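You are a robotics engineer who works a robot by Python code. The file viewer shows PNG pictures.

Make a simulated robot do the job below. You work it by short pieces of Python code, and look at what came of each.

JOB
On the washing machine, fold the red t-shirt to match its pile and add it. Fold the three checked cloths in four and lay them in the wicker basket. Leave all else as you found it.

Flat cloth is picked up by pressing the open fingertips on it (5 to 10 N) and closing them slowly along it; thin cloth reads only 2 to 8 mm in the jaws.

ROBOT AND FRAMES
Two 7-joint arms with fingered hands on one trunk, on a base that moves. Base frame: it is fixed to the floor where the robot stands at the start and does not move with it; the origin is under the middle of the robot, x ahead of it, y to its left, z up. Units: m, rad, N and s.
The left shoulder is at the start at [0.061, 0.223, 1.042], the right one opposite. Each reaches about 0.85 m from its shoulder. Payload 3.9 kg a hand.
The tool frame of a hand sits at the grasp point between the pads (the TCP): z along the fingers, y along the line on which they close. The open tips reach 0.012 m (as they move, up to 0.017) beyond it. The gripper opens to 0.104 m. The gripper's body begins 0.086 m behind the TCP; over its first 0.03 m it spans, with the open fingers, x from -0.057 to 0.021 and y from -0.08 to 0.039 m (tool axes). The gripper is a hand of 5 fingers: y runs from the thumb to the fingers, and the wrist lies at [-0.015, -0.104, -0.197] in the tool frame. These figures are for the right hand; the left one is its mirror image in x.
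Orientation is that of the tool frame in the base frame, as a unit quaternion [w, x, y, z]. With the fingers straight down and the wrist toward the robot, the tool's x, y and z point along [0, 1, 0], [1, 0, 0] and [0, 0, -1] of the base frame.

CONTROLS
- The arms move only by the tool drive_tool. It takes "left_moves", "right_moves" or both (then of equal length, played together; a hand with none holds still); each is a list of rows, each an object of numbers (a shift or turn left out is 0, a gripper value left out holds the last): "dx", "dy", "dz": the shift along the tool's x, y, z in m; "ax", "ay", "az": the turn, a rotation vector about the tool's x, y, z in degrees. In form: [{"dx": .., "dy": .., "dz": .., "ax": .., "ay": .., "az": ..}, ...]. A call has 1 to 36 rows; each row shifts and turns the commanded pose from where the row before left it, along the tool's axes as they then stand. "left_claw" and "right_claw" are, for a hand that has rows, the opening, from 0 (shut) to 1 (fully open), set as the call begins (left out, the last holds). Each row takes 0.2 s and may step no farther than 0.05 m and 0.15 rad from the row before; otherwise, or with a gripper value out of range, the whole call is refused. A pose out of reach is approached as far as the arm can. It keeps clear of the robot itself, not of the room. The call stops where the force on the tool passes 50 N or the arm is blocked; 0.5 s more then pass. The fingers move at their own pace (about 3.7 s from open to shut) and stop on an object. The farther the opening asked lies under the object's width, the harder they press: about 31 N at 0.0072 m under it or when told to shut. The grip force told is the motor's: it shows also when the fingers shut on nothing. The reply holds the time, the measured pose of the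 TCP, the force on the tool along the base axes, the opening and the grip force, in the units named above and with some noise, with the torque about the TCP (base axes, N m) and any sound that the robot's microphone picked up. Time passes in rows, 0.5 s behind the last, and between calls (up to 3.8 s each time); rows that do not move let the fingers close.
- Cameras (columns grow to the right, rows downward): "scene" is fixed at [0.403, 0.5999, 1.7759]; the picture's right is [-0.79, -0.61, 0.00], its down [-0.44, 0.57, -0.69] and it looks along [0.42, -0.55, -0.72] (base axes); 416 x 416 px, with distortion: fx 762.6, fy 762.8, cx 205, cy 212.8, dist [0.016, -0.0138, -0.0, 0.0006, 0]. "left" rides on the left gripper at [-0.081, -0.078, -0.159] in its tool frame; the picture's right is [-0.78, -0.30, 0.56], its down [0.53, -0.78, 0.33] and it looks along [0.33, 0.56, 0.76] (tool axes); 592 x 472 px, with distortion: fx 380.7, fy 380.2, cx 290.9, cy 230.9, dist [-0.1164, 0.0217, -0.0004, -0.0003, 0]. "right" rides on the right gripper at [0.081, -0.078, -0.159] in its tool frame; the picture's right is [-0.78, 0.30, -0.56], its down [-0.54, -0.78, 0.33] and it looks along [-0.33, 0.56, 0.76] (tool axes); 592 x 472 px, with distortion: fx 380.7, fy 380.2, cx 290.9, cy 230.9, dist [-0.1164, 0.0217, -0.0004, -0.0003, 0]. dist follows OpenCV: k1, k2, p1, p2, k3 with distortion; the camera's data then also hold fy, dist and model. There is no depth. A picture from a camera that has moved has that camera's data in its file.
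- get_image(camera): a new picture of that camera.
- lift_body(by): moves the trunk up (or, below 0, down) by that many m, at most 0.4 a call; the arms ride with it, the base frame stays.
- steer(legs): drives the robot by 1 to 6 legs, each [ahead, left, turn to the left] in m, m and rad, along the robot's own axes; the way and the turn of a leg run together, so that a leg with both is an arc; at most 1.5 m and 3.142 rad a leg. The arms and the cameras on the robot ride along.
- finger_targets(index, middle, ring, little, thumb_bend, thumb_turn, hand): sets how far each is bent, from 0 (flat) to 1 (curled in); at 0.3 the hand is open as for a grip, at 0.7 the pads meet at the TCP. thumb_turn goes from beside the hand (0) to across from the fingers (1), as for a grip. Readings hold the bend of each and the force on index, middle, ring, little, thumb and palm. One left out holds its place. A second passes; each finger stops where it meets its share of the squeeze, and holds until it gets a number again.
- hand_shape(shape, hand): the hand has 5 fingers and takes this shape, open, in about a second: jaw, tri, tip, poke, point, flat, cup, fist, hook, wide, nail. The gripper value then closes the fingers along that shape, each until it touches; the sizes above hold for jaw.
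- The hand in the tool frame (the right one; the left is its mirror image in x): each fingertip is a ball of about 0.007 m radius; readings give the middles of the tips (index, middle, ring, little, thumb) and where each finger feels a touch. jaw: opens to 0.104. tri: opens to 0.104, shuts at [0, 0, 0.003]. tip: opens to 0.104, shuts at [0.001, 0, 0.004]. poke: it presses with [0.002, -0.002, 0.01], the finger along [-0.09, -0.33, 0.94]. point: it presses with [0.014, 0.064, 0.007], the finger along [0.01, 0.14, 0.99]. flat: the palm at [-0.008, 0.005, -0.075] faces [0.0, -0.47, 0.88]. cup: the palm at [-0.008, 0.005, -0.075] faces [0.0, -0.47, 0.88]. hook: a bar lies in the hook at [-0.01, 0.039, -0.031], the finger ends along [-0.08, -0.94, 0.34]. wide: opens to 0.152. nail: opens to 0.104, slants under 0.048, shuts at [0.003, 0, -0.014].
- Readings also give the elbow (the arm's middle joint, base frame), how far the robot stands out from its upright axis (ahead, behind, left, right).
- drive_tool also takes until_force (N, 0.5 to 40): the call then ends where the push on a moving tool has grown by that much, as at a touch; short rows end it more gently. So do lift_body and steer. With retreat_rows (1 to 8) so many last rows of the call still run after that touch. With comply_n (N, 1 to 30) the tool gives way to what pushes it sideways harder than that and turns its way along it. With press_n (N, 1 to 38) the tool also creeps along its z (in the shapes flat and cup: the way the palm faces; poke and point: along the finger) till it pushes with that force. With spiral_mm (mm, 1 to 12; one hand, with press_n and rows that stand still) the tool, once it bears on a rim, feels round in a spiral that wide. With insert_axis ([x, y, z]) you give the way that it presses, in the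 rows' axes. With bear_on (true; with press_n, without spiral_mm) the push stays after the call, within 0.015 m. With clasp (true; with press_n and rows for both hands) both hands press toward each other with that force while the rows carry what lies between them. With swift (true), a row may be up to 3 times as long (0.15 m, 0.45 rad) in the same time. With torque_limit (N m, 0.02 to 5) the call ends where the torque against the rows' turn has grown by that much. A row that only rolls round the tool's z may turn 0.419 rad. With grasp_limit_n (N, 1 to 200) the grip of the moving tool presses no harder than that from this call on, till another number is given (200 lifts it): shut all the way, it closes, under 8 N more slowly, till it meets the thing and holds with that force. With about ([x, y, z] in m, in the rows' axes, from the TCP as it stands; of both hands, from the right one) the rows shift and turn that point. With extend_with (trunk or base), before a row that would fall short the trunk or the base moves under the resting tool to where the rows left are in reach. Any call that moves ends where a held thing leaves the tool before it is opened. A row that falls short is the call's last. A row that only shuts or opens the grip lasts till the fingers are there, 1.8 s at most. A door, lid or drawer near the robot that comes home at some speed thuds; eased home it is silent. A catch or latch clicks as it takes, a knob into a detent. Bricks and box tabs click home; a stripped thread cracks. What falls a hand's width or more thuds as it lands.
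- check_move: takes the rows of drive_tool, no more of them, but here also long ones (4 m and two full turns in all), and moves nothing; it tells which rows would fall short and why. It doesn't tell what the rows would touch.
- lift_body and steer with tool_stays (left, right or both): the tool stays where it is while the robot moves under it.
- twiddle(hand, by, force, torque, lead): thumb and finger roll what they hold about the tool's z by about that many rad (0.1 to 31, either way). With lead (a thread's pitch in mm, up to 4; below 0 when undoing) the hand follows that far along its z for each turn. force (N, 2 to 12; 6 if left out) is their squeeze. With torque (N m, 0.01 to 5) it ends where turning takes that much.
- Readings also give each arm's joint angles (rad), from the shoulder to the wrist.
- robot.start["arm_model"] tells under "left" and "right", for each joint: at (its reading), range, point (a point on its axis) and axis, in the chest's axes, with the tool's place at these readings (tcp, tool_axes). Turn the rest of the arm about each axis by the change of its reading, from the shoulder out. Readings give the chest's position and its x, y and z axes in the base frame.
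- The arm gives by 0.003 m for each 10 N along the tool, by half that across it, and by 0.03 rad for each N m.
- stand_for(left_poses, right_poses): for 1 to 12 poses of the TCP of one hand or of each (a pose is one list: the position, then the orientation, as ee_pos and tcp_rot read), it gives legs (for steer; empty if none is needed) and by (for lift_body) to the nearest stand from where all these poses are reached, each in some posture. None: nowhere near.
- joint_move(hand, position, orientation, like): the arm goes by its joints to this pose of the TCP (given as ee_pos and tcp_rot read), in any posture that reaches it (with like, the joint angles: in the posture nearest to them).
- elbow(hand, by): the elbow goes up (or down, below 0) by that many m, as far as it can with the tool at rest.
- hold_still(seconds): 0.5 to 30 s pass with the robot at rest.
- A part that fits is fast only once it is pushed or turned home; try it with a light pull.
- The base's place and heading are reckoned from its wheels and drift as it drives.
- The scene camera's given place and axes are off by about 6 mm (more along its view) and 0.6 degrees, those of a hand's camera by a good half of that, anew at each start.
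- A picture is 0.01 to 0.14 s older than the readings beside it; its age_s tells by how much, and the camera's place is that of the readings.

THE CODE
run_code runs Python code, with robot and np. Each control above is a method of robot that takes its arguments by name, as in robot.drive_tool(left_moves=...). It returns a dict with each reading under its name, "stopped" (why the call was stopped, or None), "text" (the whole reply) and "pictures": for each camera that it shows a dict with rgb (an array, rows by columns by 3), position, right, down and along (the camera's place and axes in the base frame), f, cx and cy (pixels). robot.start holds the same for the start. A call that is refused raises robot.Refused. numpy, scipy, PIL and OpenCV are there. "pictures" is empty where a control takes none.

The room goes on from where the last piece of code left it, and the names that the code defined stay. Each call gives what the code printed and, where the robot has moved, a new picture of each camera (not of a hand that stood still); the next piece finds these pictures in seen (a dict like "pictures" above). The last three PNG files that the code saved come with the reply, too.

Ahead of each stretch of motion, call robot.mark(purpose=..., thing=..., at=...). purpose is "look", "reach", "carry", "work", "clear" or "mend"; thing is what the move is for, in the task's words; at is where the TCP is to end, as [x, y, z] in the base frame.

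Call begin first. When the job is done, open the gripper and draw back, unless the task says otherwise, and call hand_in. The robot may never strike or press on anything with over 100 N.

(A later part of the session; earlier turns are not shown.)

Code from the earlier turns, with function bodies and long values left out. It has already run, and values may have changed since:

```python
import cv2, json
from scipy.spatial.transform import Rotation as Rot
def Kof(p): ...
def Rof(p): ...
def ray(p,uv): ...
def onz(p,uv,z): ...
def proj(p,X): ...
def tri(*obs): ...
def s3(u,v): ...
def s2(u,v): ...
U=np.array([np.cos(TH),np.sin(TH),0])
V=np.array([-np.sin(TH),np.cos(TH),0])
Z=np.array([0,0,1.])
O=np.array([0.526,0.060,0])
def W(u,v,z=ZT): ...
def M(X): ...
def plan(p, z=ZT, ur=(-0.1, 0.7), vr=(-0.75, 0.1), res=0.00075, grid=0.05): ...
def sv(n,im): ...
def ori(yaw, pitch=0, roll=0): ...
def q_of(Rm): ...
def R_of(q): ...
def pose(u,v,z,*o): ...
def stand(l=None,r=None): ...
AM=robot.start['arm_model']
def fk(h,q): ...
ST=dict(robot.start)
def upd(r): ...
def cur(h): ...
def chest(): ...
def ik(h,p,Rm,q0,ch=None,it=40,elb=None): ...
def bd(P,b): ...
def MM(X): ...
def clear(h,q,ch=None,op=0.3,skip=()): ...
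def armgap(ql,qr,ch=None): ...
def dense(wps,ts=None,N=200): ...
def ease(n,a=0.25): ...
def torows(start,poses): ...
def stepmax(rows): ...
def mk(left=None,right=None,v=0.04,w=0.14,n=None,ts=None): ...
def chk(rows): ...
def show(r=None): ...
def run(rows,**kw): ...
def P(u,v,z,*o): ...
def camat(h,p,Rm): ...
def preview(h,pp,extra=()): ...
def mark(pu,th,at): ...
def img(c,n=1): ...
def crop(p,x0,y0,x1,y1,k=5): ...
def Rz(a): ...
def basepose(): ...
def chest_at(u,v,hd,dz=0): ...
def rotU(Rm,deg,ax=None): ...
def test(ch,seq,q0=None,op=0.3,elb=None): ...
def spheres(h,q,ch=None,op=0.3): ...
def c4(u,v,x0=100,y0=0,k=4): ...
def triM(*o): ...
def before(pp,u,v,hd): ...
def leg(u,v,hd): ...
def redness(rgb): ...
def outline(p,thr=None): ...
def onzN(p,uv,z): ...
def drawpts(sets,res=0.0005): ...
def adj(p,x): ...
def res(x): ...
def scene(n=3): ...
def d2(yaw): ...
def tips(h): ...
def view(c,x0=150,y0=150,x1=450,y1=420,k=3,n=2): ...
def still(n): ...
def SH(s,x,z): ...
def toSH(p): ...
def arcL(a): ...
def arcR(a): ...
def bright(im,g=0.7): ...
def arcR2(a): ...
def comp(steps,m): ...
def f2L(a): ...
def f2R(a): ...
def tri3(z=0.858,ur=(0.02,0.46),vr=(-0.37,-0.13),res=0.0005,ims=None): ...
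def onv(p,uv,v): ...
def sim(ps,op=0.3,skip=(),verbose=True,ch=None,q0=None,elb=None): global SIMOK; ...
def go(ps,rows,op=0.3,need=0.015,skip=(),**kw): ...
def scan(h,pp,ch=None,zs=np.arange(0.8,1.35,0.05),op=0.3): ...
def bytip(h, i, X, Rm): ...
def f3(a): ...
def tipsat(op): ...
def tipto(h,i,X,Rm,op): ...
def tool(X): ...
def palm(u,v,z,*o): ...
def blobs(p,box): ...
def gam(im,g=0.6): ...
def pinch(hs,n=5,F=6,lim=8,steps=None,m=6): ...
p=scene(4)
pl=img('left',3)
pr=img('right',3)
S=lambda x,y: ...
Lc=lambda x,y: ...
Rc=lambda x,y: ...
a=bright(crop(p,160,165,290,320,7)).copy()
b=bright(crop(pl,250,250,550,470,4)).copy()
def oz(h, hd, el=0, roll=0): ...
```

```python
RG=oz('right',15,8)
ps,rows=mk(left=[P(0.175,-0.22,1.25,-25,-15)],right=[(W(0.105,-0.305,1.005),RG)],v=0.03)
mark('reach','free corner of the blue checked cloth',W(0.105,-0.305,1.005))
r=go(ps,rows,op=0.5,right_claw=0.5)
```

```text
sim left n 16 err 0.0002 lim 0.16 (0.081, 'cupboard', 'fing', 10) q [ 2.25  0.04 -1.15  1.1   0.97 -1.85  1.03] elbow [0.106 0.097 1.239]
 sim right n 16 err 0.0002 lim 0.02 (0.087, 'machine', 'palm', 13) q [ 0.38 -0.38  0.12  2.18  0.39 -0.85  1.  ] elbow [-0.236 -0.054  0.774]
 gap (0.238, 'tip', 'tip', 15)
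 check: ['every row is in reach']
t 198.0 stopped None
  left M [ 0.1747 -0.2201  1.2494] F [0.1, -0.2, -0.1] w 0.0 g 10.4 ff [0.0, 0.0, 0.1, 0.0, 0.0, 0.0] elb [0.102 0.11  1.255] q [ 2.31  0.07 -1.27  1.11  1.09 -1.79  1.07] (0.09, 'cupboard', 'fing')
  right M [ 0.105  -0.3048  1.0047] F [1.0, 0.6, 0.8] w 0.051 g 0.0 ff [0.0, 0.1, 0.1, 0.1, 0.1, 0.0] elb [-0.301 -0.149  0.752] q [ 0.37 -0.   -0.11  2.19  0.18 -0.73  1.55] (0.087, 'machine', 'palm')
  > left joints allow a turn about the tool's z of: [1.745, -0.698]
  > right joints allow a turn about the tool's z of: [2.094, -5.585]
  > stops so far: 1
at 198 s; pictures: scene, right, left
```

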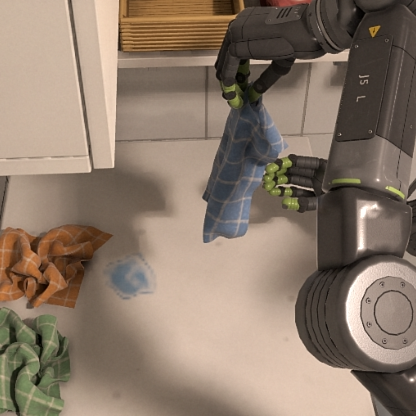

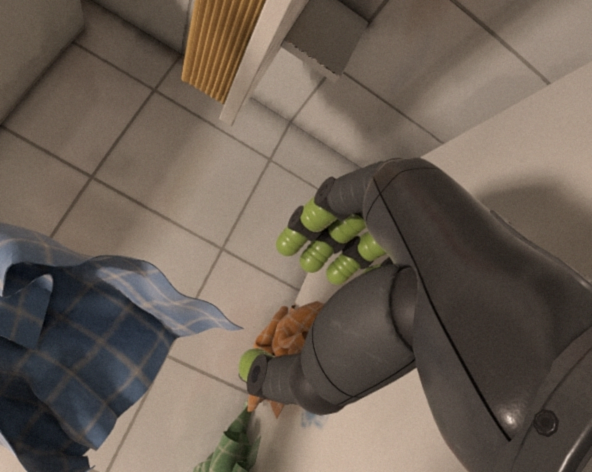

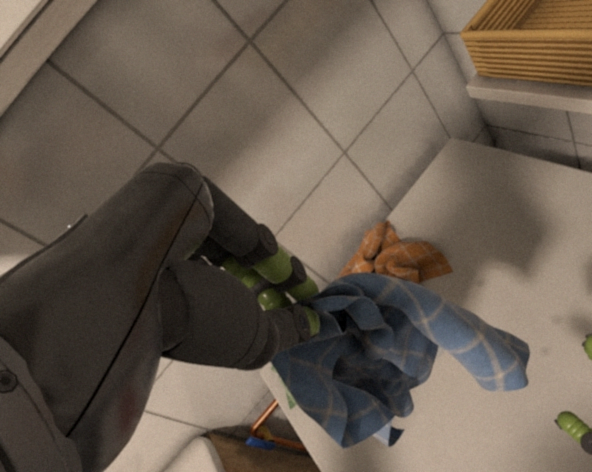

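```python
def virt(p,tg,f=900,w=900,h=900,up=None):
    o=np.array(p['position']);a=np.array(tg)-o;a/=np.linalg.norm(a);up=Z if up is None else up
    r=np.cross(a,up);r/=np.linalg.norm(r);d=np.cross(a,r)
    xx,yy=np.meshgrid((np.arange(w)-w/2)/f,(np.arange(h)-h/2)/f)
    D=(xx[...,None]*r+yy[...,None]*d+a).reshape(-1,3)@Rof(p).T
    x=D[:,0]/D[:,2];y=D[:,1]/D[:,2];r2=x*x+y*y;k=p['dist'];s=1+k[0]*r2+k[1]*r2*r2
    xd=x*s+2*k[2]*x*y+k[3]*(r2+2*x*x);yd=y*s+k[2]*(r2+2*y*y)+2*k[3]*x*y
    mx=p['f']*xd+p['cx'];my=p.get('fy',p['f'])*yd+p['cy'];mx[(D[:,2]<0.05)|(r2>2)]=-10
    im=cv2.remap(np.ascontiguousarray(p['rgb']),mx.reshape(h,w).astype('f4'),my.reshape(h,w).astype('f4'),cv2.INTER_CUBIC)
    return dict(rgb=im,position=o,right=r,down=d,along=a,f=f,fy=f,cx=w/2,cy=h/2,dist=[0,0,0,0,0])
def three(tg,span=0.3,n=2,g=0.7,ups=(None,None,None)):
    global VS,VL,VR
    out=[]
    for c,nm,up in zip(('scene','left','right'),'abc',ups):
        q=scene(n+1) if c=='scene' else img(c,n)
        d=np.linalg.norm(np.array(q['position'])-tg);v=virt(q,tg,900*d/span,up=up);out.append(v);sv(nm+'.png',bright(v['rgb'],g))
    VS,VL,VR=out
three(W(0.19,-0.24,1.08),0.32)
```

```text
at 198 s; pictures: a.png, b.png, c.png
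```

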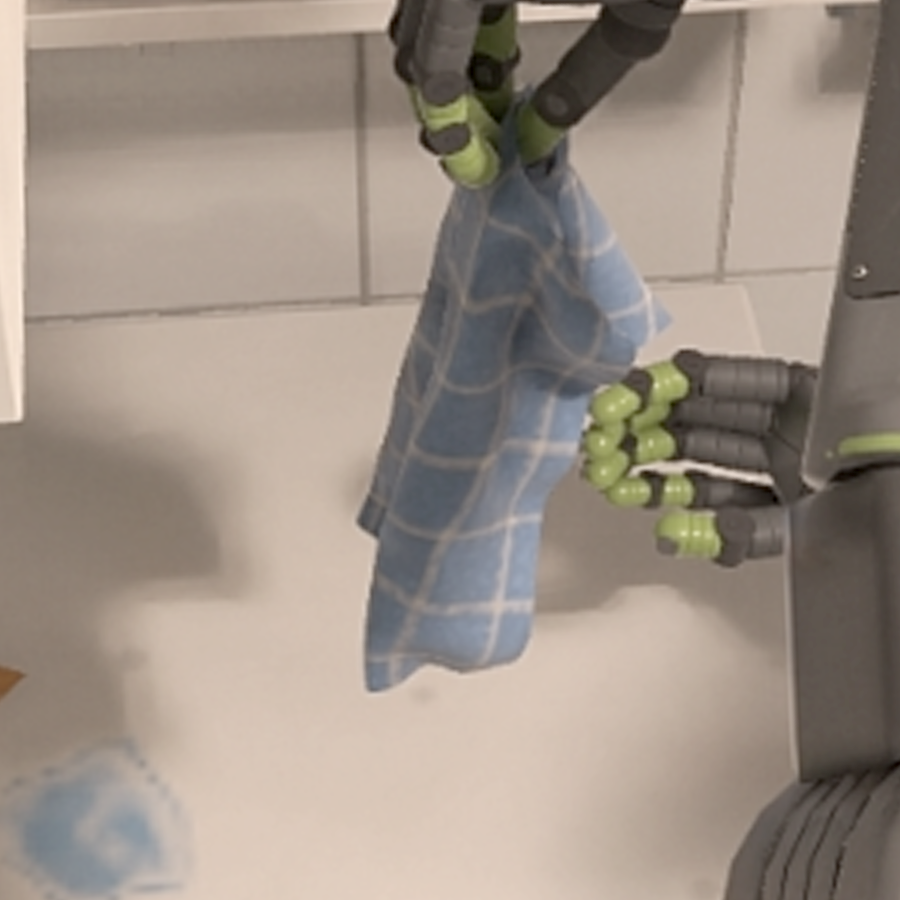

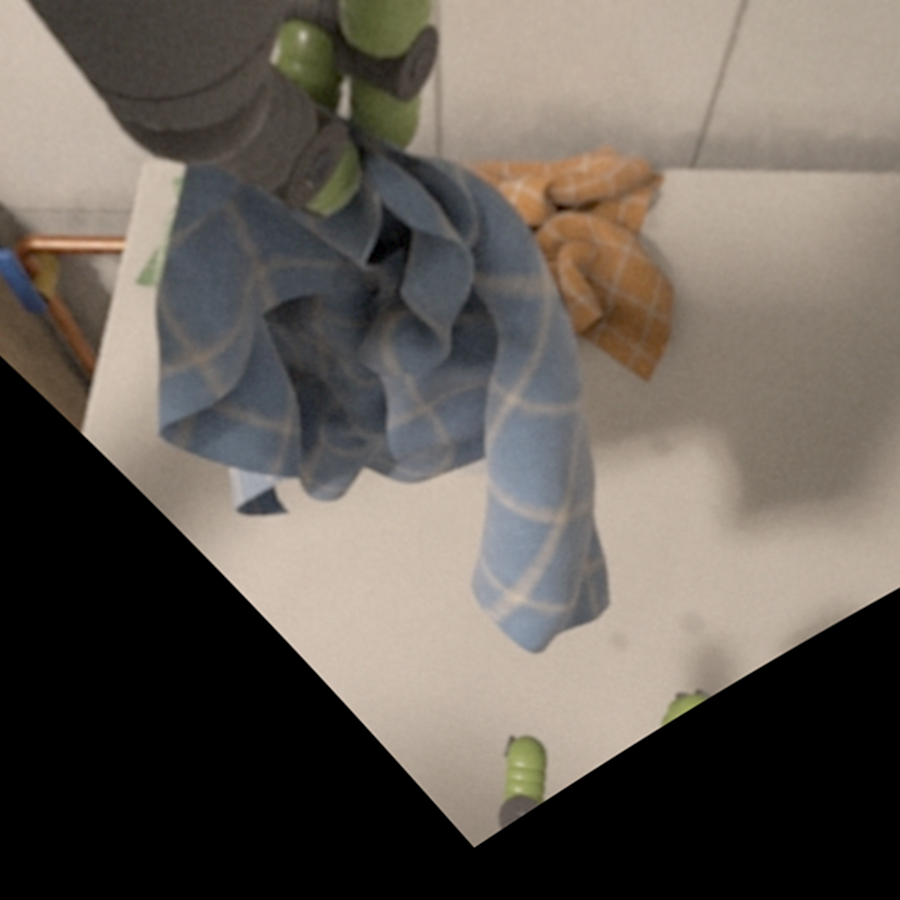

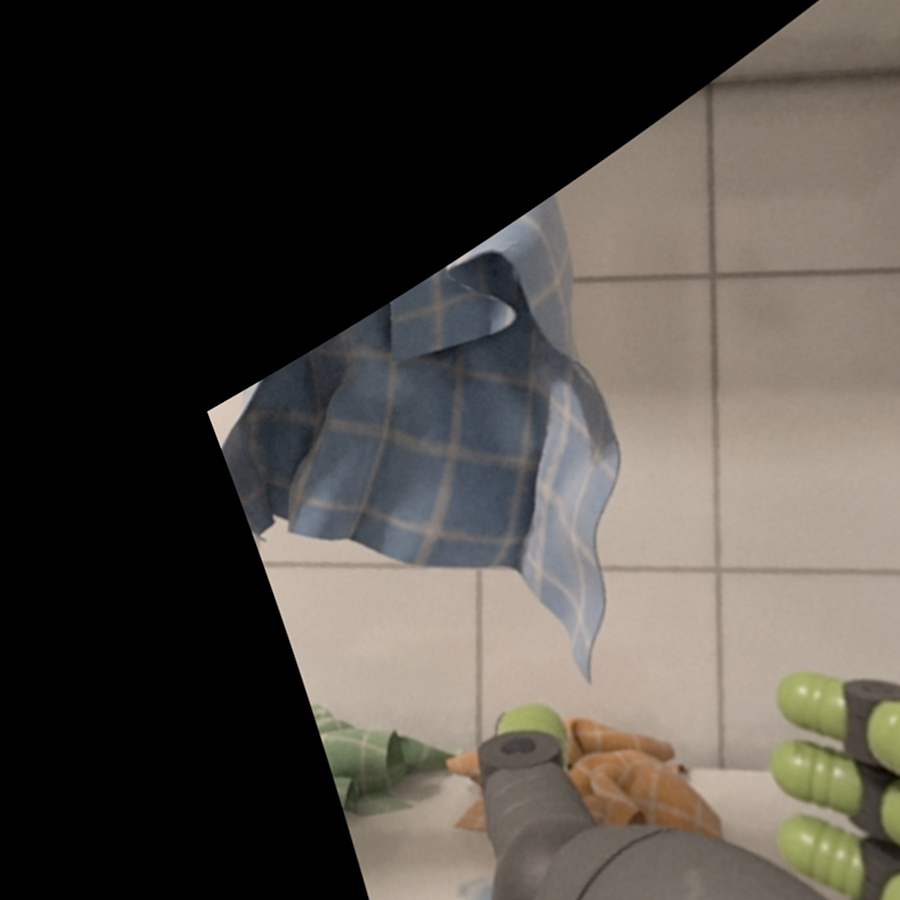

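```python
def moved(p,A,B):
    D=B[1]@A[1].T;q=dict(p);q['position']=B[0]+D@(np.array(p['position'])-A[0])
    for k in('right','down','along'): q[k]=D@np.array(p[k])
    return q
pr0=moved(pr,P(0.2019,-0.1847,1.1467,-40,-15),cur('left'))
print('D',triM((pr0,Rc(435,505)),(VR,(590,683))))
print('D scene?',triM((VS,(360,522)),(VR,(590,683))),triM((VS,(360,522)),(VR,(520,567))))
print('fold',triM((pr0,Rc(480,215)),(VR,(520,567))))
print('A',triM((VL,(287,513)),(VR,(262,540))),triM((VL,(287,513)),(VS,(520,660))))
print('loop',triM((VL,(537,652)),(VR,(450,268))),triM((VL,(537,652)),(VS,(672,320))))
for z in np.arange(0.97,1.01,0.005): X=onz(VR,(590,683),z);print(np.round(M(X),3),np.round(proj(VS,X)),np.round(proj(VL,X)),np.round(np.linalg.norm(X-cur('left')[0]),3))
print(M(VR['position']))
```

```text
D (array([ 0.1684, -0.2877,  1.0038]), [0.0015, 0.0015])
D scene? (array([ 0.2198, -0.2912,  0.9942]), [0.0018, 0.0018]) (array([ 0.2222, -0.2606,  1.033 ]), [0.0043, 0.0043])
fold (array([ 0.1841, -0.2699,  1.0341]), [0.0075, 0.0075])
A (array([ 0.1767, -0.1774,  1.0485]), [0.0012, 0.0012]) (array([ 0.1758, -0.1754,  1.0413]), [0.0045, 0.0045])
loop (array([ 0.1059, -0.2586,  1.1206]), [0.0085, 0.0085]) (array([ 0.1086, -0.2675,  1.1112]), [0.001, 0.001])
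[ 0.316 -0.296  0.97 ] [[116. 579.]] [[566. 334.]] 0.322
[ 0.295 -0.294  0.975] [[169. 569.]] [[566. 363.]] 0.309
[ 0.274 -0.293  0.98 ] [[223. 558.]] [[565. 394.]] 0.296
[ 0.253 -0.292  0.985] [[276. 548.]] [[564. 427.]] 0.285
[ 0.232 -0.291  0.99 ] [[330. 537.]] [[564. 462.]] 0.275
[ 0.211 -0.289  0.995] [[384. 527.]] [[563. 500.]] 0.266
[ 0.19  -0.288  1.   ] [[439. 516.]] [[562. 540.]] 0.259
[ 0.169 -0.287  1.005] [[494. 506.]] [[561. 583.]] 0.253
[ 0.147 -0.286  1.01 ] [[549. 495.]] [[560. 629.]] 0.25
[-0.0775 -0.2722  1.0633]
at 198 s; pictures: none, as the robot has not moved
```

```python
VR0=VR
RG=oz('right',18,8)
tg=W(0.183,-0.284,1.033)
ps,rows=mk(right=[(W(0.145,-0.296,1.026),RG),(tg,RG)],v=0.02)
mark('reach','free corner of the blue checked cloth',tg)
r=go(ps,rows,op=0.5)
three(tg,0.16)
```

```text
sim right n 6 err 0.0001 lim 0.28 (0.075, 'machine', 'fore', 5) q [ 0.57 -0.12 -0.18  1.97  0.1  -0.73  1.55] elbow [-0.23  -0.153  0.779]
 gap (0.197, 'tip', 'cam', 5)
 check: ['every row is in reach']
t 199.6 stopped None
  left M [ 0.1748 -0.22    1.2494] F [0.1, -0.4, -0.2] w 0.0 g 9.8 ff [0.1, 0.0, 0.1, 0.1, 0.1, 0.0] elb [0.102 0.11  1.255] q [ 2.31  0.07 -1.27  1.11  1.09 -1.8   1.07] (0.091, 'cupboard', 'fing')
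  right M [ 0.1834 -0.2835  1.0338] F [1.3, 0.3, 0.7] w 0.051 g 0.0 ff [0.0, 0.1, 0.0, 0.0, 0.0, 0.0] elb [-0.255 -0.219  0.786] q [ 0.63  0.1  -0.35  1.98 -0.03 -0.73  1.92] (0.081, 'machine', 'fore')
  > right joints allow a turn about the tool's z of: [2.269, -5.585]
  > stops so far: 1
at 200 s; pictures: scene, right, a.png, b.png, c.png
```

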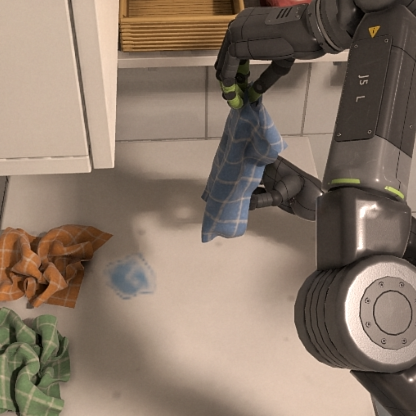

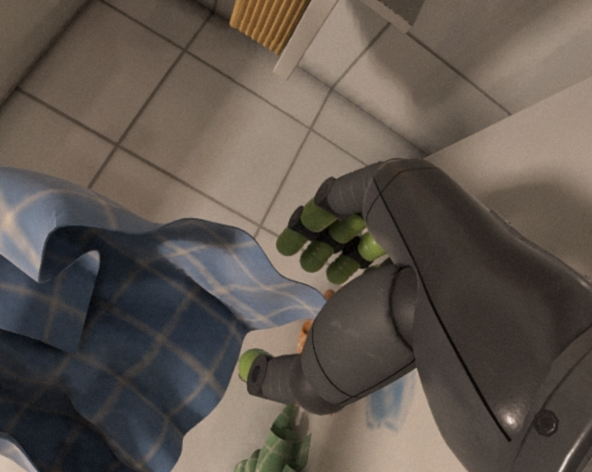

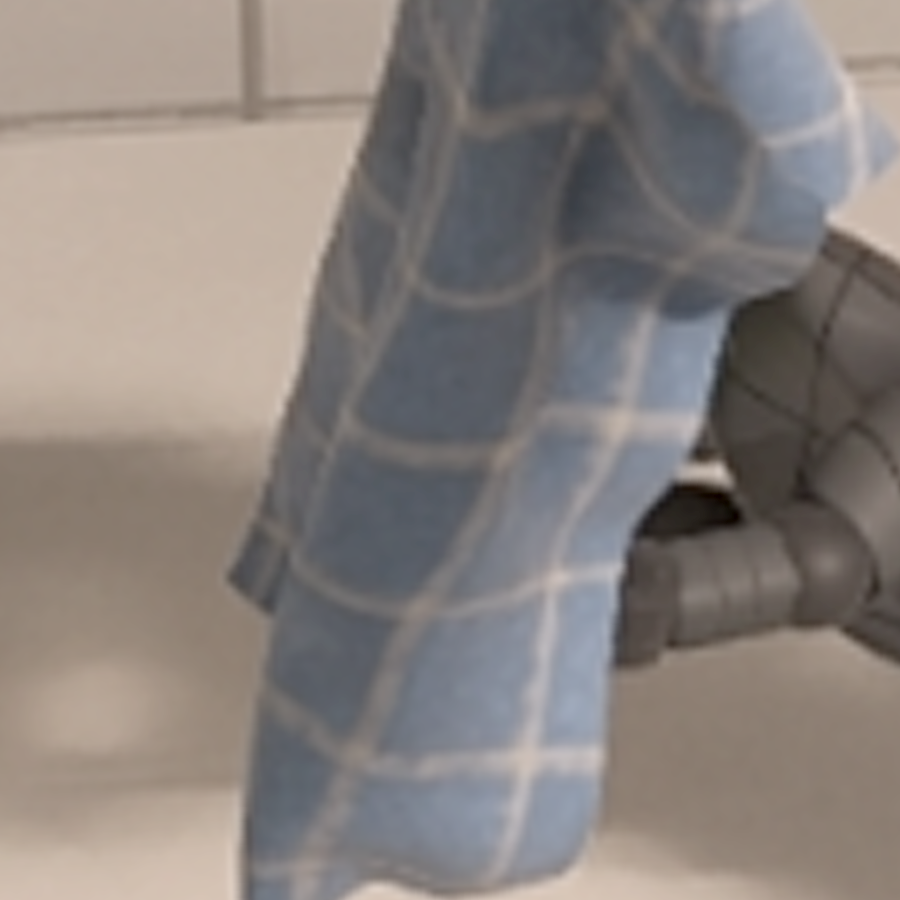

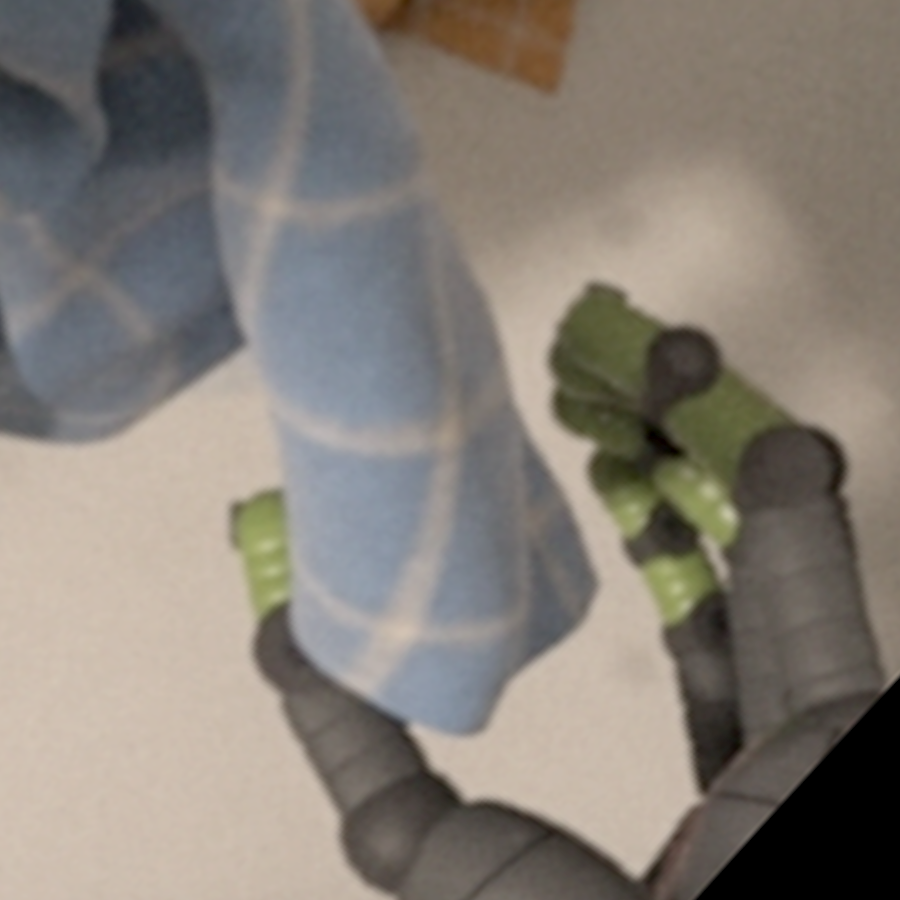

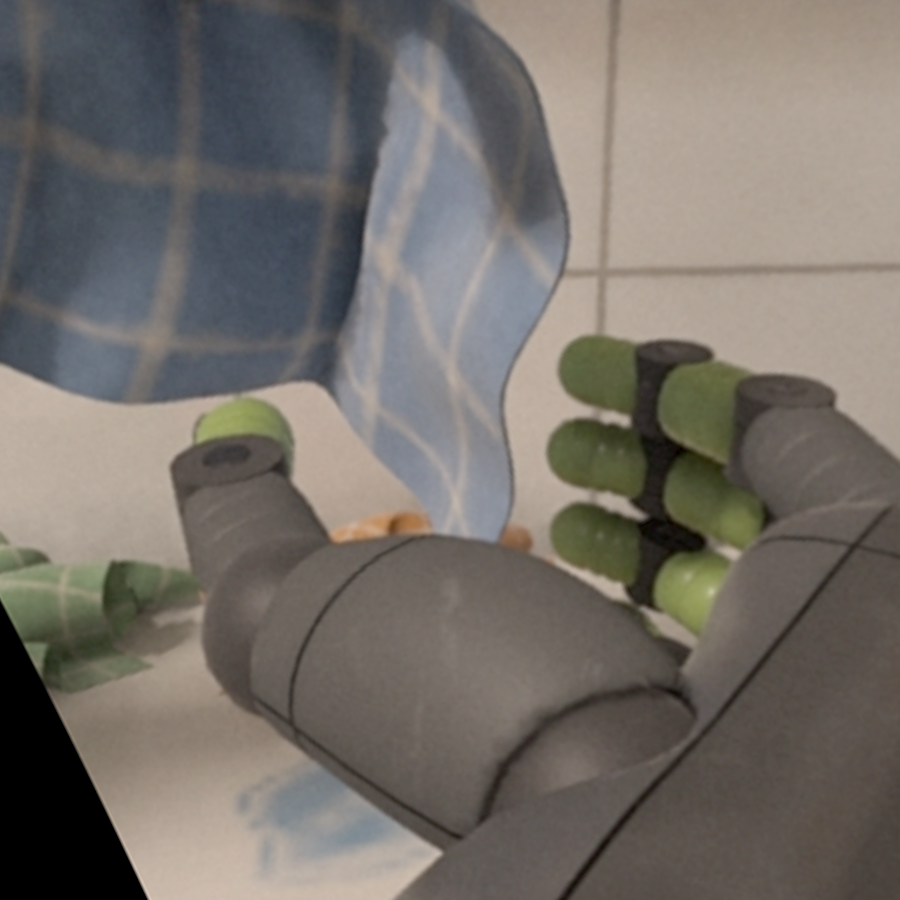

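```python
sv('a.png',bright(crop(VR0,480,340,680,700,3)))
print('fold',triM((VR0,(520,567)),(VR,(325,385))))
print('edge',triM((VR0,(597,545)),(VR,(503,395))),triM((VR0,(620,455)),(VR,(568,235))))
print('x1',triM((VR0,(583,630)),(VR,(458,500))))
print(tips('right'))
```

```text
fold (array([ 0.221 , -0.2631,  1.036 ]), [0.0006, 0.0006])
edge (array([ 0.1605, -0.2892,  1.0487]), [0.0003, 0.0003]) (array([ 0.1419, -0.2945,  1.0753]), [0.0001, 0.0001])
x1 (array([ 0.2024, -0.2873,  1.0159]), [0.0007, 0.0007])
[[ 0.1962 -0.3139  1.0397]
 [ 0.199  -0.3133  1.024 ]
 [ 0.1978 -0.3134  1.0058]
 [ 0.1893 -0.3182  0.9891]
 [ 0.176  -0.2502  1.0344]]
at 200 s; pictures: a.png
```

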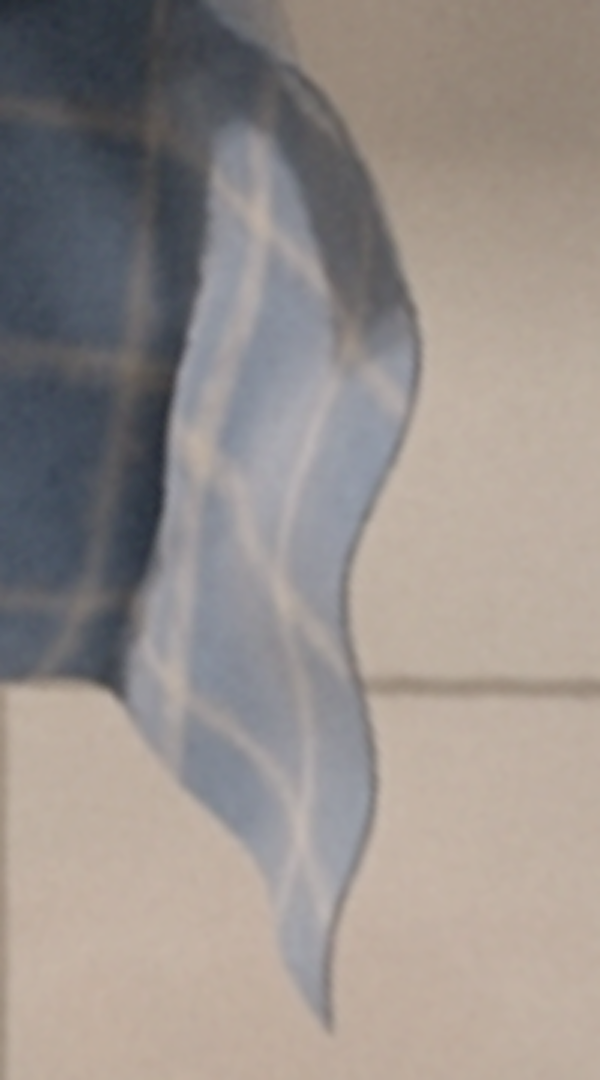

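```python
C=lambda x,y:(480+x/3,340+y/3)
for nm,a,b in(('x11',C(302,840),(458,503)),('x21',C(285,597),(453,382)),('x31',C(347,360),(503,222)),('x12',C(178,692),(372,412)),('x22',C(205,470),(385,257)),('x32',C(262,228),(432,105))):
    print(nm,triM((VR0,a),(VR,b)))
```

```text
x11 (array([ 0.1847, -0.2853,  1.0221]), [0.0004, 0.0004])
x21 (array([ 0.1649, -0.2824,  1.0501]), [0.0001, 0.0001])
x31 (array([ 0.1619, -0.2891,  1.0749]), [0.0002, 0.0002])
x12 (array([ 0.1944, -0.271 ,  1.0373]), [0.0002, 0.0002])
x22 (array([ 0.2109, -0.2748,  1.0635]), [0.0001, 0.0001])
x32 (array([ 0.1871, -0.2814,  1.0914]), [0.0002, 0.0002])
at 200 s; pictures: none, as the robot has not moved
```

```python
r=run({'right':still(4)},right_claw=0,grasp_limit_n=12);show(r);print(ST['right_fingertips'])
three(tg,0.2)
```

```text
t 203.2 stopped None
  left M [ 0.1747 -0.2201  1.2493] F [0.2, -0.6, -0.1] w 0.0 g 10.2 ff [0.1, 0.0, 0.1, 0.1, 0.0, 0.0] elb [0.102 0.11  1.255] q [ 2.31  0.07 -1.27  1.11  1.09 -1.79  1.07] (0.09, 'cupboard', 'fing')
  right M [ 0.1832 -0.2833  1.0337] F [1.3, 0.2, 0.8] w 0.0 g 12.0 ff [0.1, 0.0, 0.0, 0.1, 0.1, 0.0] elb [-0.255 -0.218  0.786] q [ 0.63  0.1  -0.35  1.98 -0.03 -0.73  1.92] (0.081, 'machine', 'fore')
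  > right joints allow a turn about the tool's z of: [2.269, -5.585]
  > stops so far: 1
[[0.0058, 0.0035, 0.0034], [-0.0113, 0.0028, 0.0051], [-0.0279, 0.0, 0.0001], [-0.0431, 0.0016, -0.0125], [-0.0006, -0.0079, 0.0043]]
at 205 s; pictures: scene, right, a.png, b.png, c.png
```

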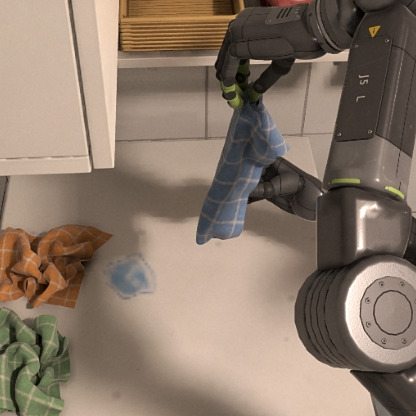

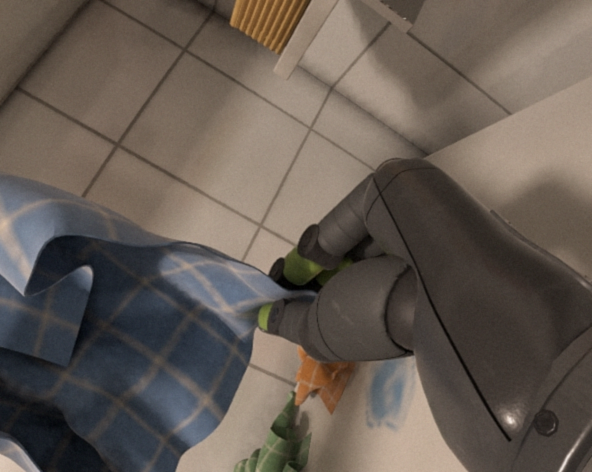

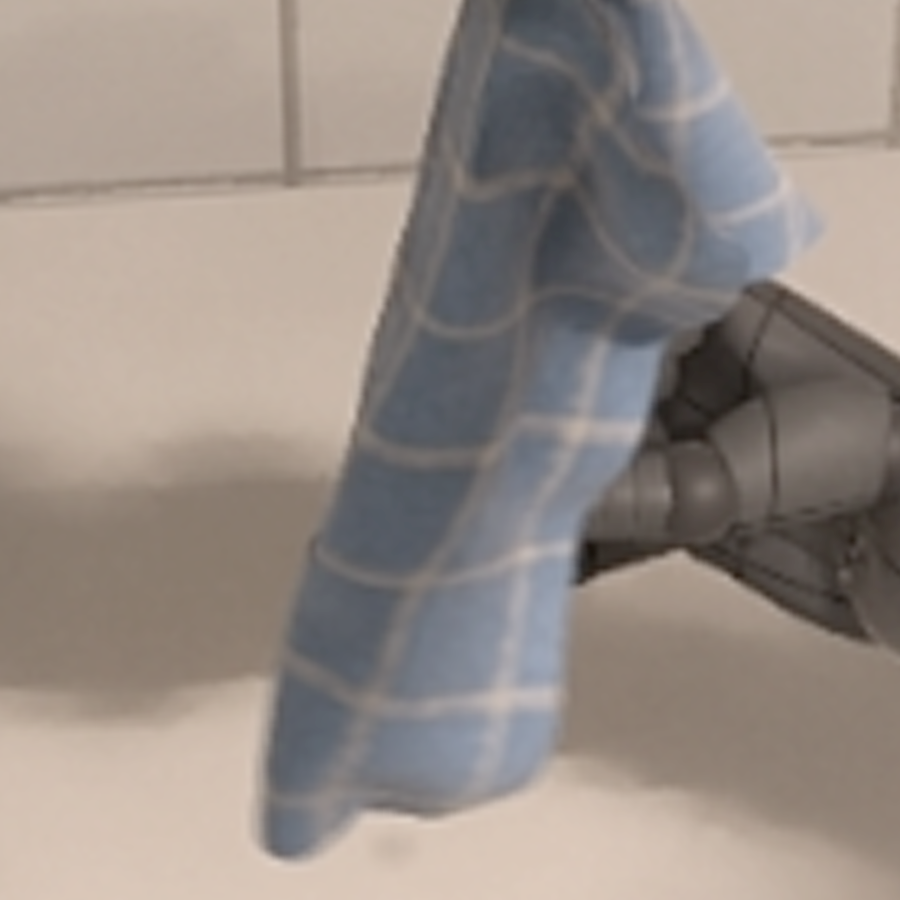

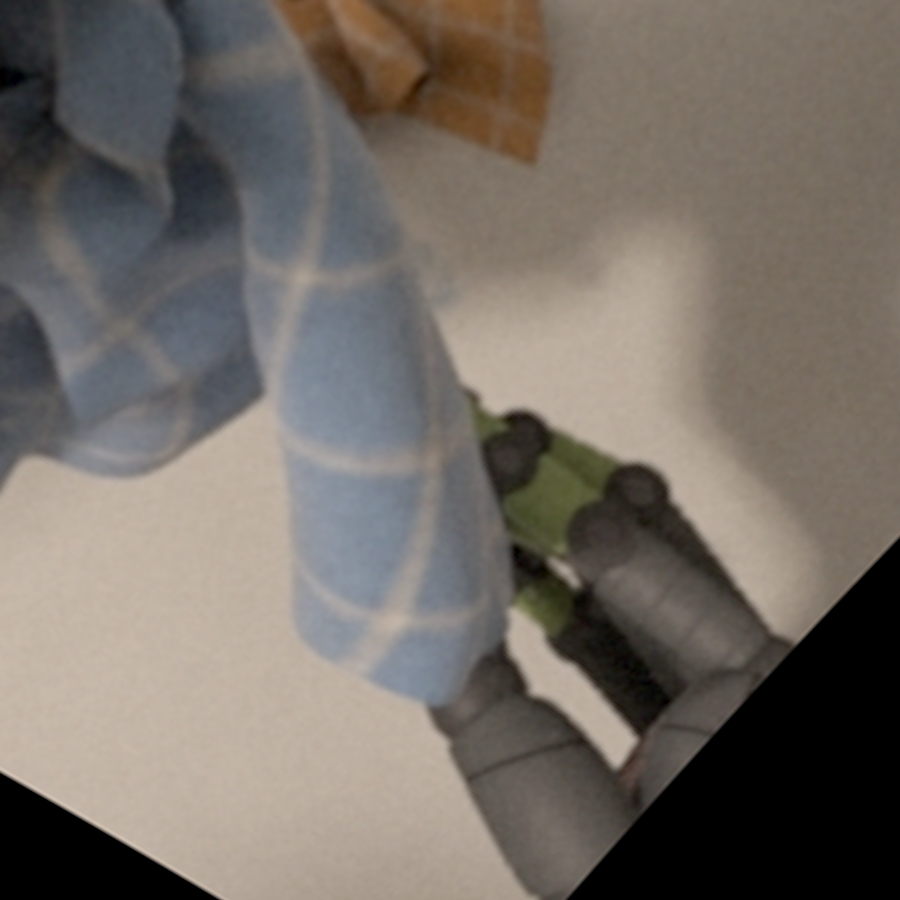

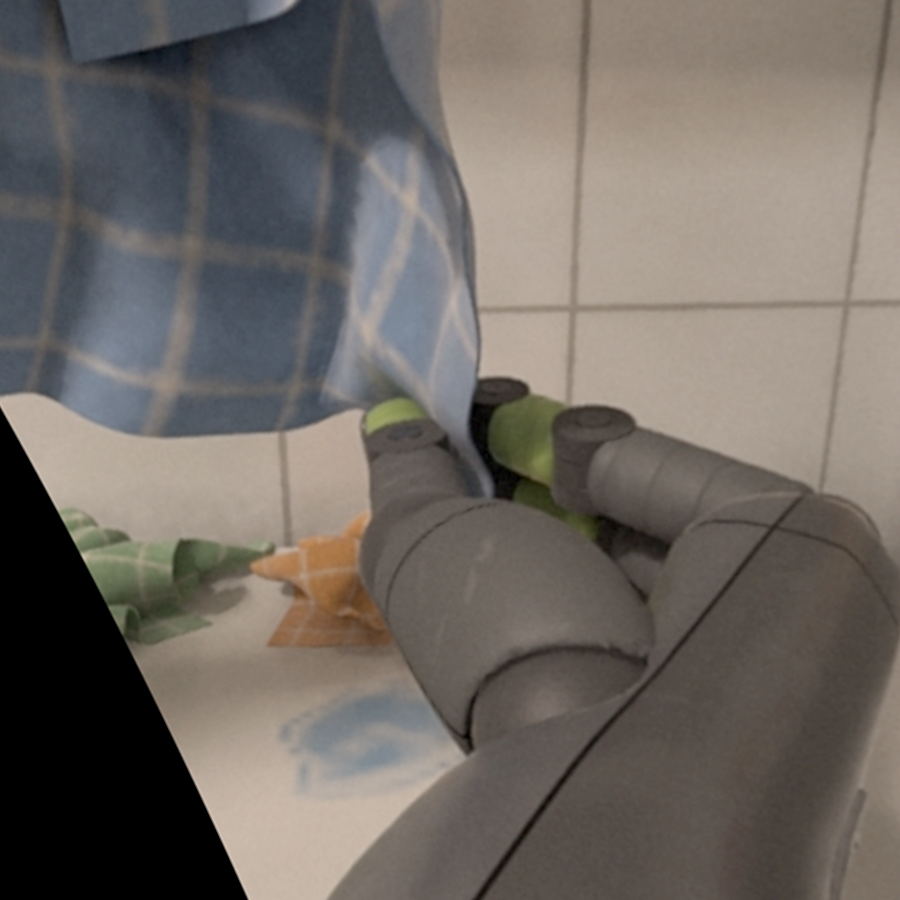

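```python
for R in (P(0.16,-0.31,1.19,-10,-45),P(0.16,-0.29,1.19,-15,-55),P(0.16,-0.29,1.19,0,-55),P(0.18,-0.29,1.19,-20,-65)):
    print(scan('right',R,zs=np.arange(0.75,1.35,0.05)))
    ps,rows=mk(left=[P(0.18,-0.13,1.25,-35,-20),P(0.19,-0.09,1.16,-45,-30)],right=[R],v=0.03)
    sim(ps,0.2);chk(rows)
    print(np.round([np.linalg.norm(a[0]-b[0]) for a,b in zip(ps['left'],ps['right'])],2))
```

```text
['0.95:0.085', '1.00:0.118', '1.05:0.083', '1.10:0.071', '1.15:0.073', '1.20:0.094', '1.25:0.138', '1.30:0.153']
 sim left n 16 err 0.0001 lim 0.20 (0.079, 'cupboard', 'fing', 9) q [ 2.02  0.75 -1.14  2.09  1.   -1.53  1.11] elbow [0.197 0.295 1.149]
 sim right n 16 err 0.0002 lim 0.51 (0.076, 'shelf2', 'elbow', 12) q [ 1.68  0.63 -0.89  1.81  0.81 -1.07  0.69] elbow [-0.261 -0.407  1.07 ]
 gap (0.11, 'cam', 'cam', 13)
 check: ['every row is in reach']
[0.22 0.22 0.22 0.22 0.22 0.22 0.22 0.22 0.22 0.21 0.21 0.21 0.22 0.22 0.22 0.22]
['0.95:0.132', '1.00:0.103', '1.05:0.078', '1.10:0.070', '1.15:0.074', '1.20:0.096', '1.25:0.139', '1.30:0.156']
 sim left n 15 err 0.0001 lim 0.20 (0.079, 'cupboard', 'fing', 8) q [ 2.02  0.75 -1.14  2.09  1.   -1.53  1.11] elbow [0.197 0.295 1.149]
 sim right n 15 err 0.0001 lim 0.48 (0.083, 'machine', 'fore', 0) q [ 1.56  0.58 -0.85  1.97  0.45 -1.12  0.87] elbow [-0.247 -0.4    1.036]
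 gap (0.082, 'cam', 'cam', 14)
 check: ['every row is in reach']
[0.22 0.22 0.22 0.21 0.21 0.21 0.21 0.21 0.2  0.2  0.2  0.2  0.2  0.2  0.2 ]
['0.95:0.130', '1.00:0.088', '1.05:0.067', '1.10:0.062', '1.15:0.068', '1.20:0.092', '1.25:0.136', '1.30:0.156']
 sim left n 15 err 0.0001 lim 0.20 (0.079, 'cupboard', 'fing', 8) q [ 2.02  0.75 -1.14  2.09  1.   -1.53  1.11] elbow [0.197 0.295 1.149]
 sim right n 15 err 0.0001 lim 0.52 (0.064, 'shelf2', 'elbow', 13) q [ 1.68  0.76 -1.02  1.87  0.81 -0.69  0.76] elbow [-0.299 -0.419  1.067]
 gap (0.131, 'cam', 'cam', 13)
 check: ['every row is in reach']
[0.22 0.22 0.22 0.21 0.21 0.21 0.21 0.21 0.2  0.2  0.2  0.2  0.2  0.2  0.2 ]
['0.90:0.088', '0.95:0.141', '1.00:0.101', '1.05:0.082', '1.10:0.076', '1.15:0.080', '1.20:0.103', '1.25:0.141', '1.30:0.141']
 sim left n 15 err 0.0001 lim 0.20 (0.079, 'cupboard', 'fing', 8) q [ 2.02  0.75 -1.14  2.09  1.   -1.53  1.11] elbow [0.197 0.295 1.149]
 sim right n 15 err 0.0001 lim 0.50 (0.082, 'machine', 'fore', 0) q [ 1.44  0.49 -0.85  1.97  0.09 -1.08  0.96] elbow [-0.224 -0.382  0.999]
 gap (0.083, 'cam', 'cam', 14)
 check: ['every row is in reach']
[0.22 0.22 0.22 0.21 0.21 0.21 0.21 0.21 0.2  0.2  0.2  0.2  0.2  0.2  0.2 ]
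at 210 s; pictures: scene
```

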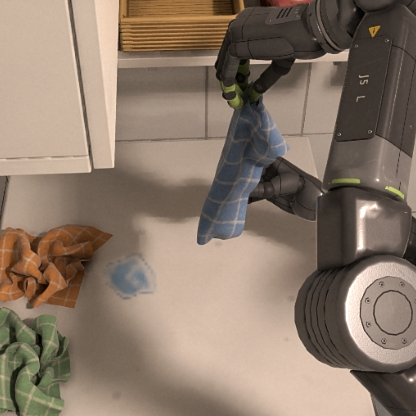

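```python
R=P(0.16,-0.285,1.21,-10,-45)
ps,rows=mk(left=[P(0.18,-0.125,1.24,-30,-15),P(0.185,-0.10,1.115,-40,-15)],right=[R],v=0.03)
print(np.round([np.linalg.norm(a[0]-b[0]) for a,b in zip(ps['left'],ps['right'])],2))
mark('work','blue checked cloth (spread it)',R[0])
r=go(ps,rows,op=0.2)
if r and not r['stopped']:
    three(W(0.17,-0.2,1.1),0.4)
```

```text
[0.22 0.22 0.22 0.21 0.21 0.21 0.21 0.2  0.19 0.19 0.18 0.18 0.19 0.2  0.21 0.21]
 sim left n 16 err 0.0002 lim 0.14 (0.081, 'cupboard', 'fing', 6) q [ 2.    0.63 -1.18  1.96  1.14 -1.68  1.14] elbow [0.198 0.257 1.152]
 sim right n 16 err 0.0001 lim 0.50 (0.083, 'machine', 'fore', 0) q [ 1.72  0.57 -0.87  1.82  0.8  -1.16  0.71] elbow [-0.242 -0.399  1.082]
 gap (0.045, 'cam', 'cam', 14)
 check: ['every row is in reach']
t 213.6 stopped None
  left M [ 0.1846 -0.0998  1.1149] F [0.3, -0.3, 0.2] w 0.0 g 10.0 ff [0.0, 0.0, 0.0, 0.0, 0.0, 0.0] elb [0.19  0.27  1.178] q [ 2.12  0.66 -1.32  1.96  1.2  -1.6   1.2 ] (0.124, 'cupboard', 'knuck')
  right M [ 0.1613 -0.284   1.2098] F [0.2, 1.0, -0.4] w 0.0 g 11.8 ff [0.0, 0.1, 0.1, 0.0, 0.0, 0.0] elb [-0.242 -0.398  1.086] q [ 1.74  0.57 -0.88  1.82  0.81 -1.16  0.72] (0.084, 'shelf2', 'elbow')
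  > left joints allow a turn about the tool's z of: [3.491, -2.443]
  > right joints allow a turn about the tool's z of: [2.618, -3.142]
  > stops so far: 1
at 215 s; pictures: scene, right, left, a.png, b.png, c.png
```

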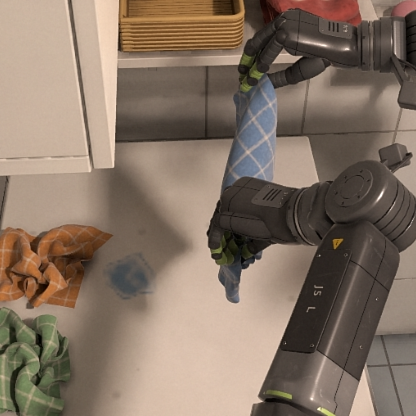

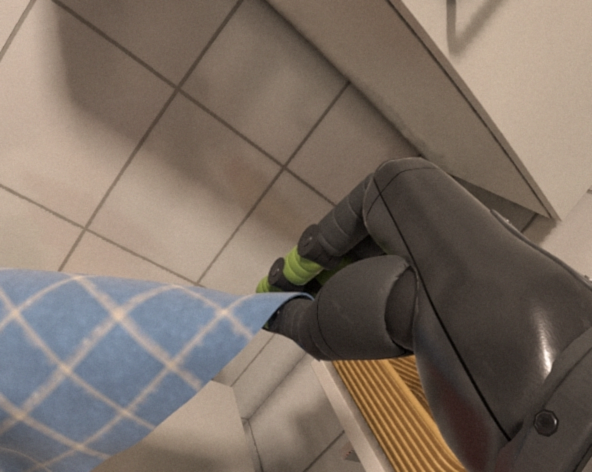

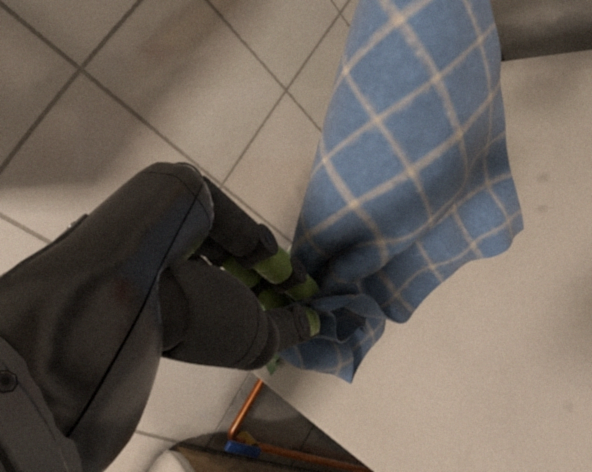

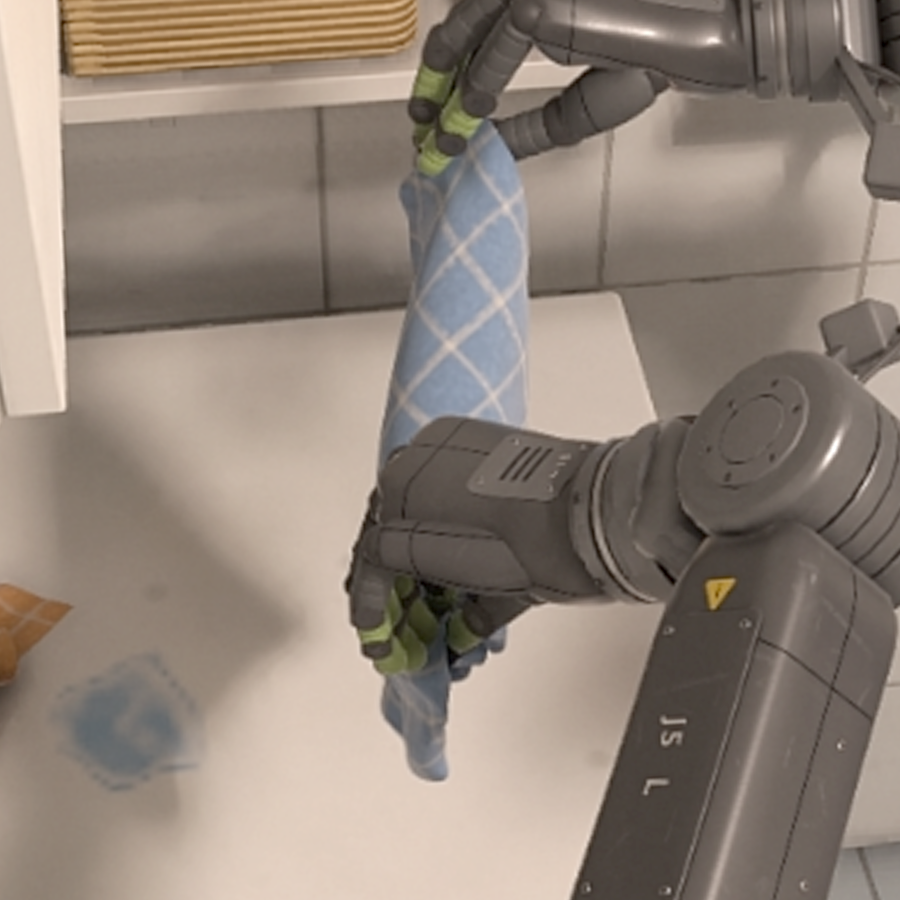

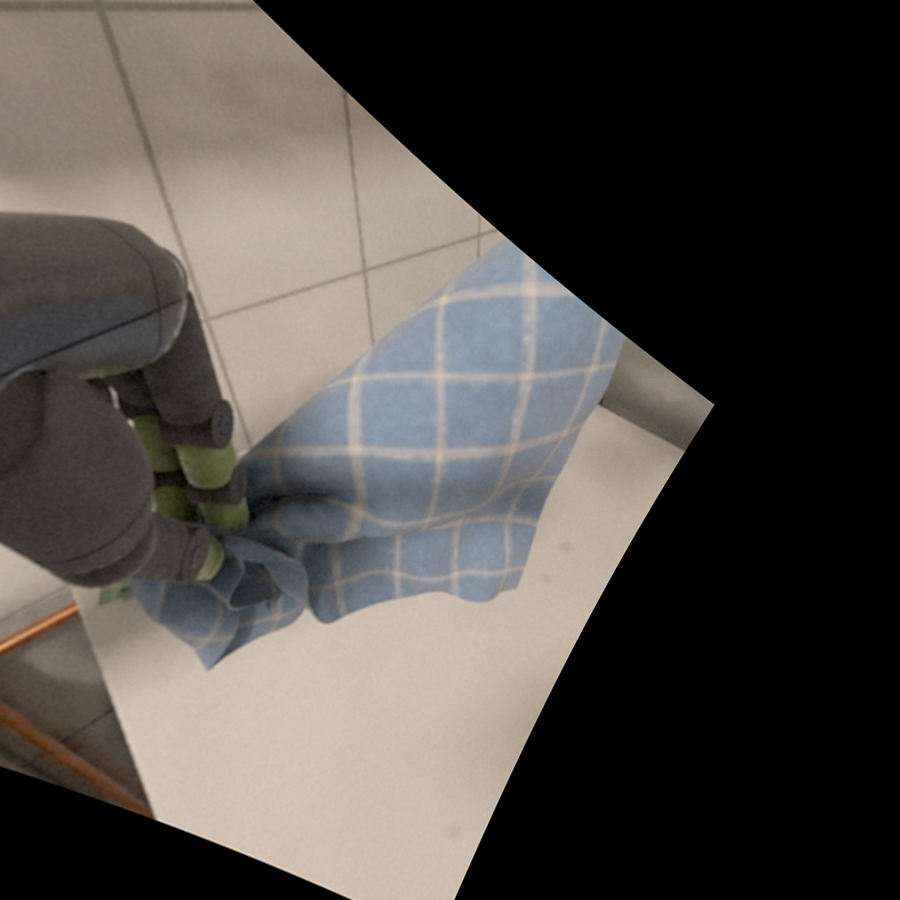

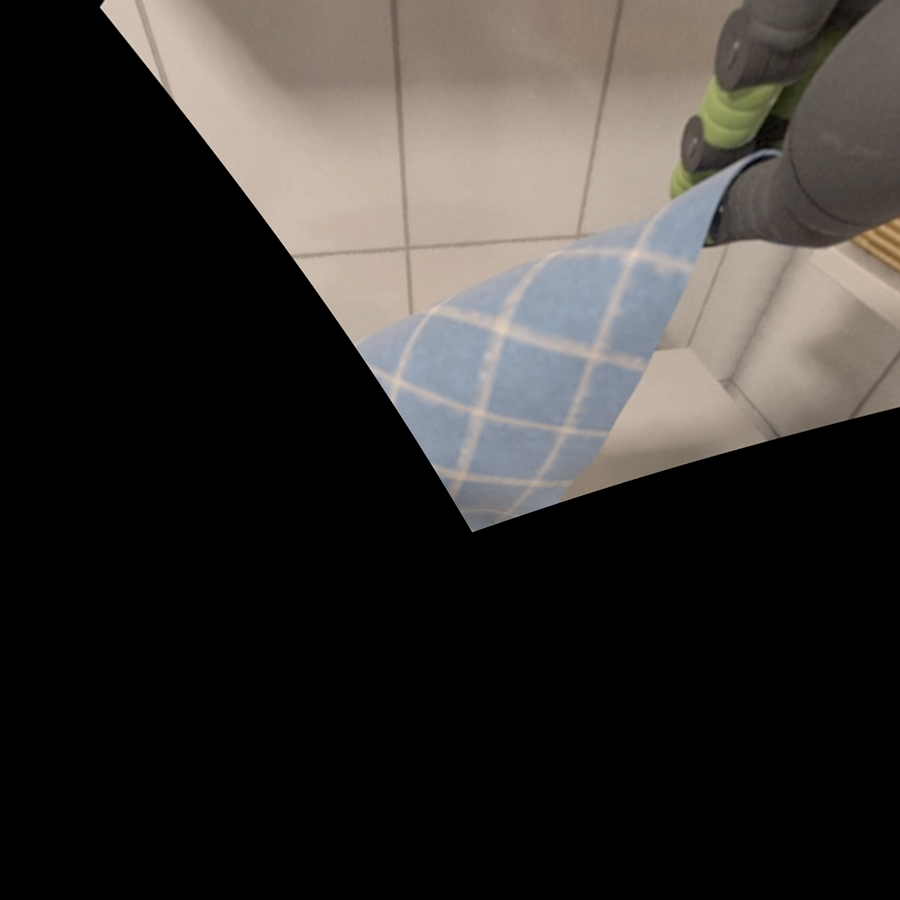

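```python
mark('clear','blue checked cloth',cur('left')[0])
r=run({'left':still(2)},left_claw=0.45);show(r)
three(W(0.17,-0.24,1.04),0.42)
```

```text
t 216.5 stopped None
  left M [ 0.1846 -0.0998  1.1149] F [0.1, 0.1, 0.3] w 0.0452 g 0.1 ff [0.0, 0.0, 0.0, 0.0, 0.0, 0.0] elb [0.19  0.27  1.178] q [ 2.12  0.66 -1.32  1.96  1.2  -1.61  1.2 ] (0.124, 'cupboard', 'knuck')
  right M [ 0.1614 -0.284   1.2098] F [0.4, 0.7, -0.3] w 0.0 g 12.2 ff [0.1, 0.0, 0.1, 0.0, 0.0, 0.1] elb [-0.242 -0.398  1.086] q [ 1.74  0.57 -0.88  1.82  0.81 -1.16  0.72] (0.084, 'shelf2', 'elbow')
  > left joints allow a turn about the tool's z of: [3.491, -2.443]
  > stops so far: 1
at 218 s; pictures: scene, left, a.png, b.png, c.png
```

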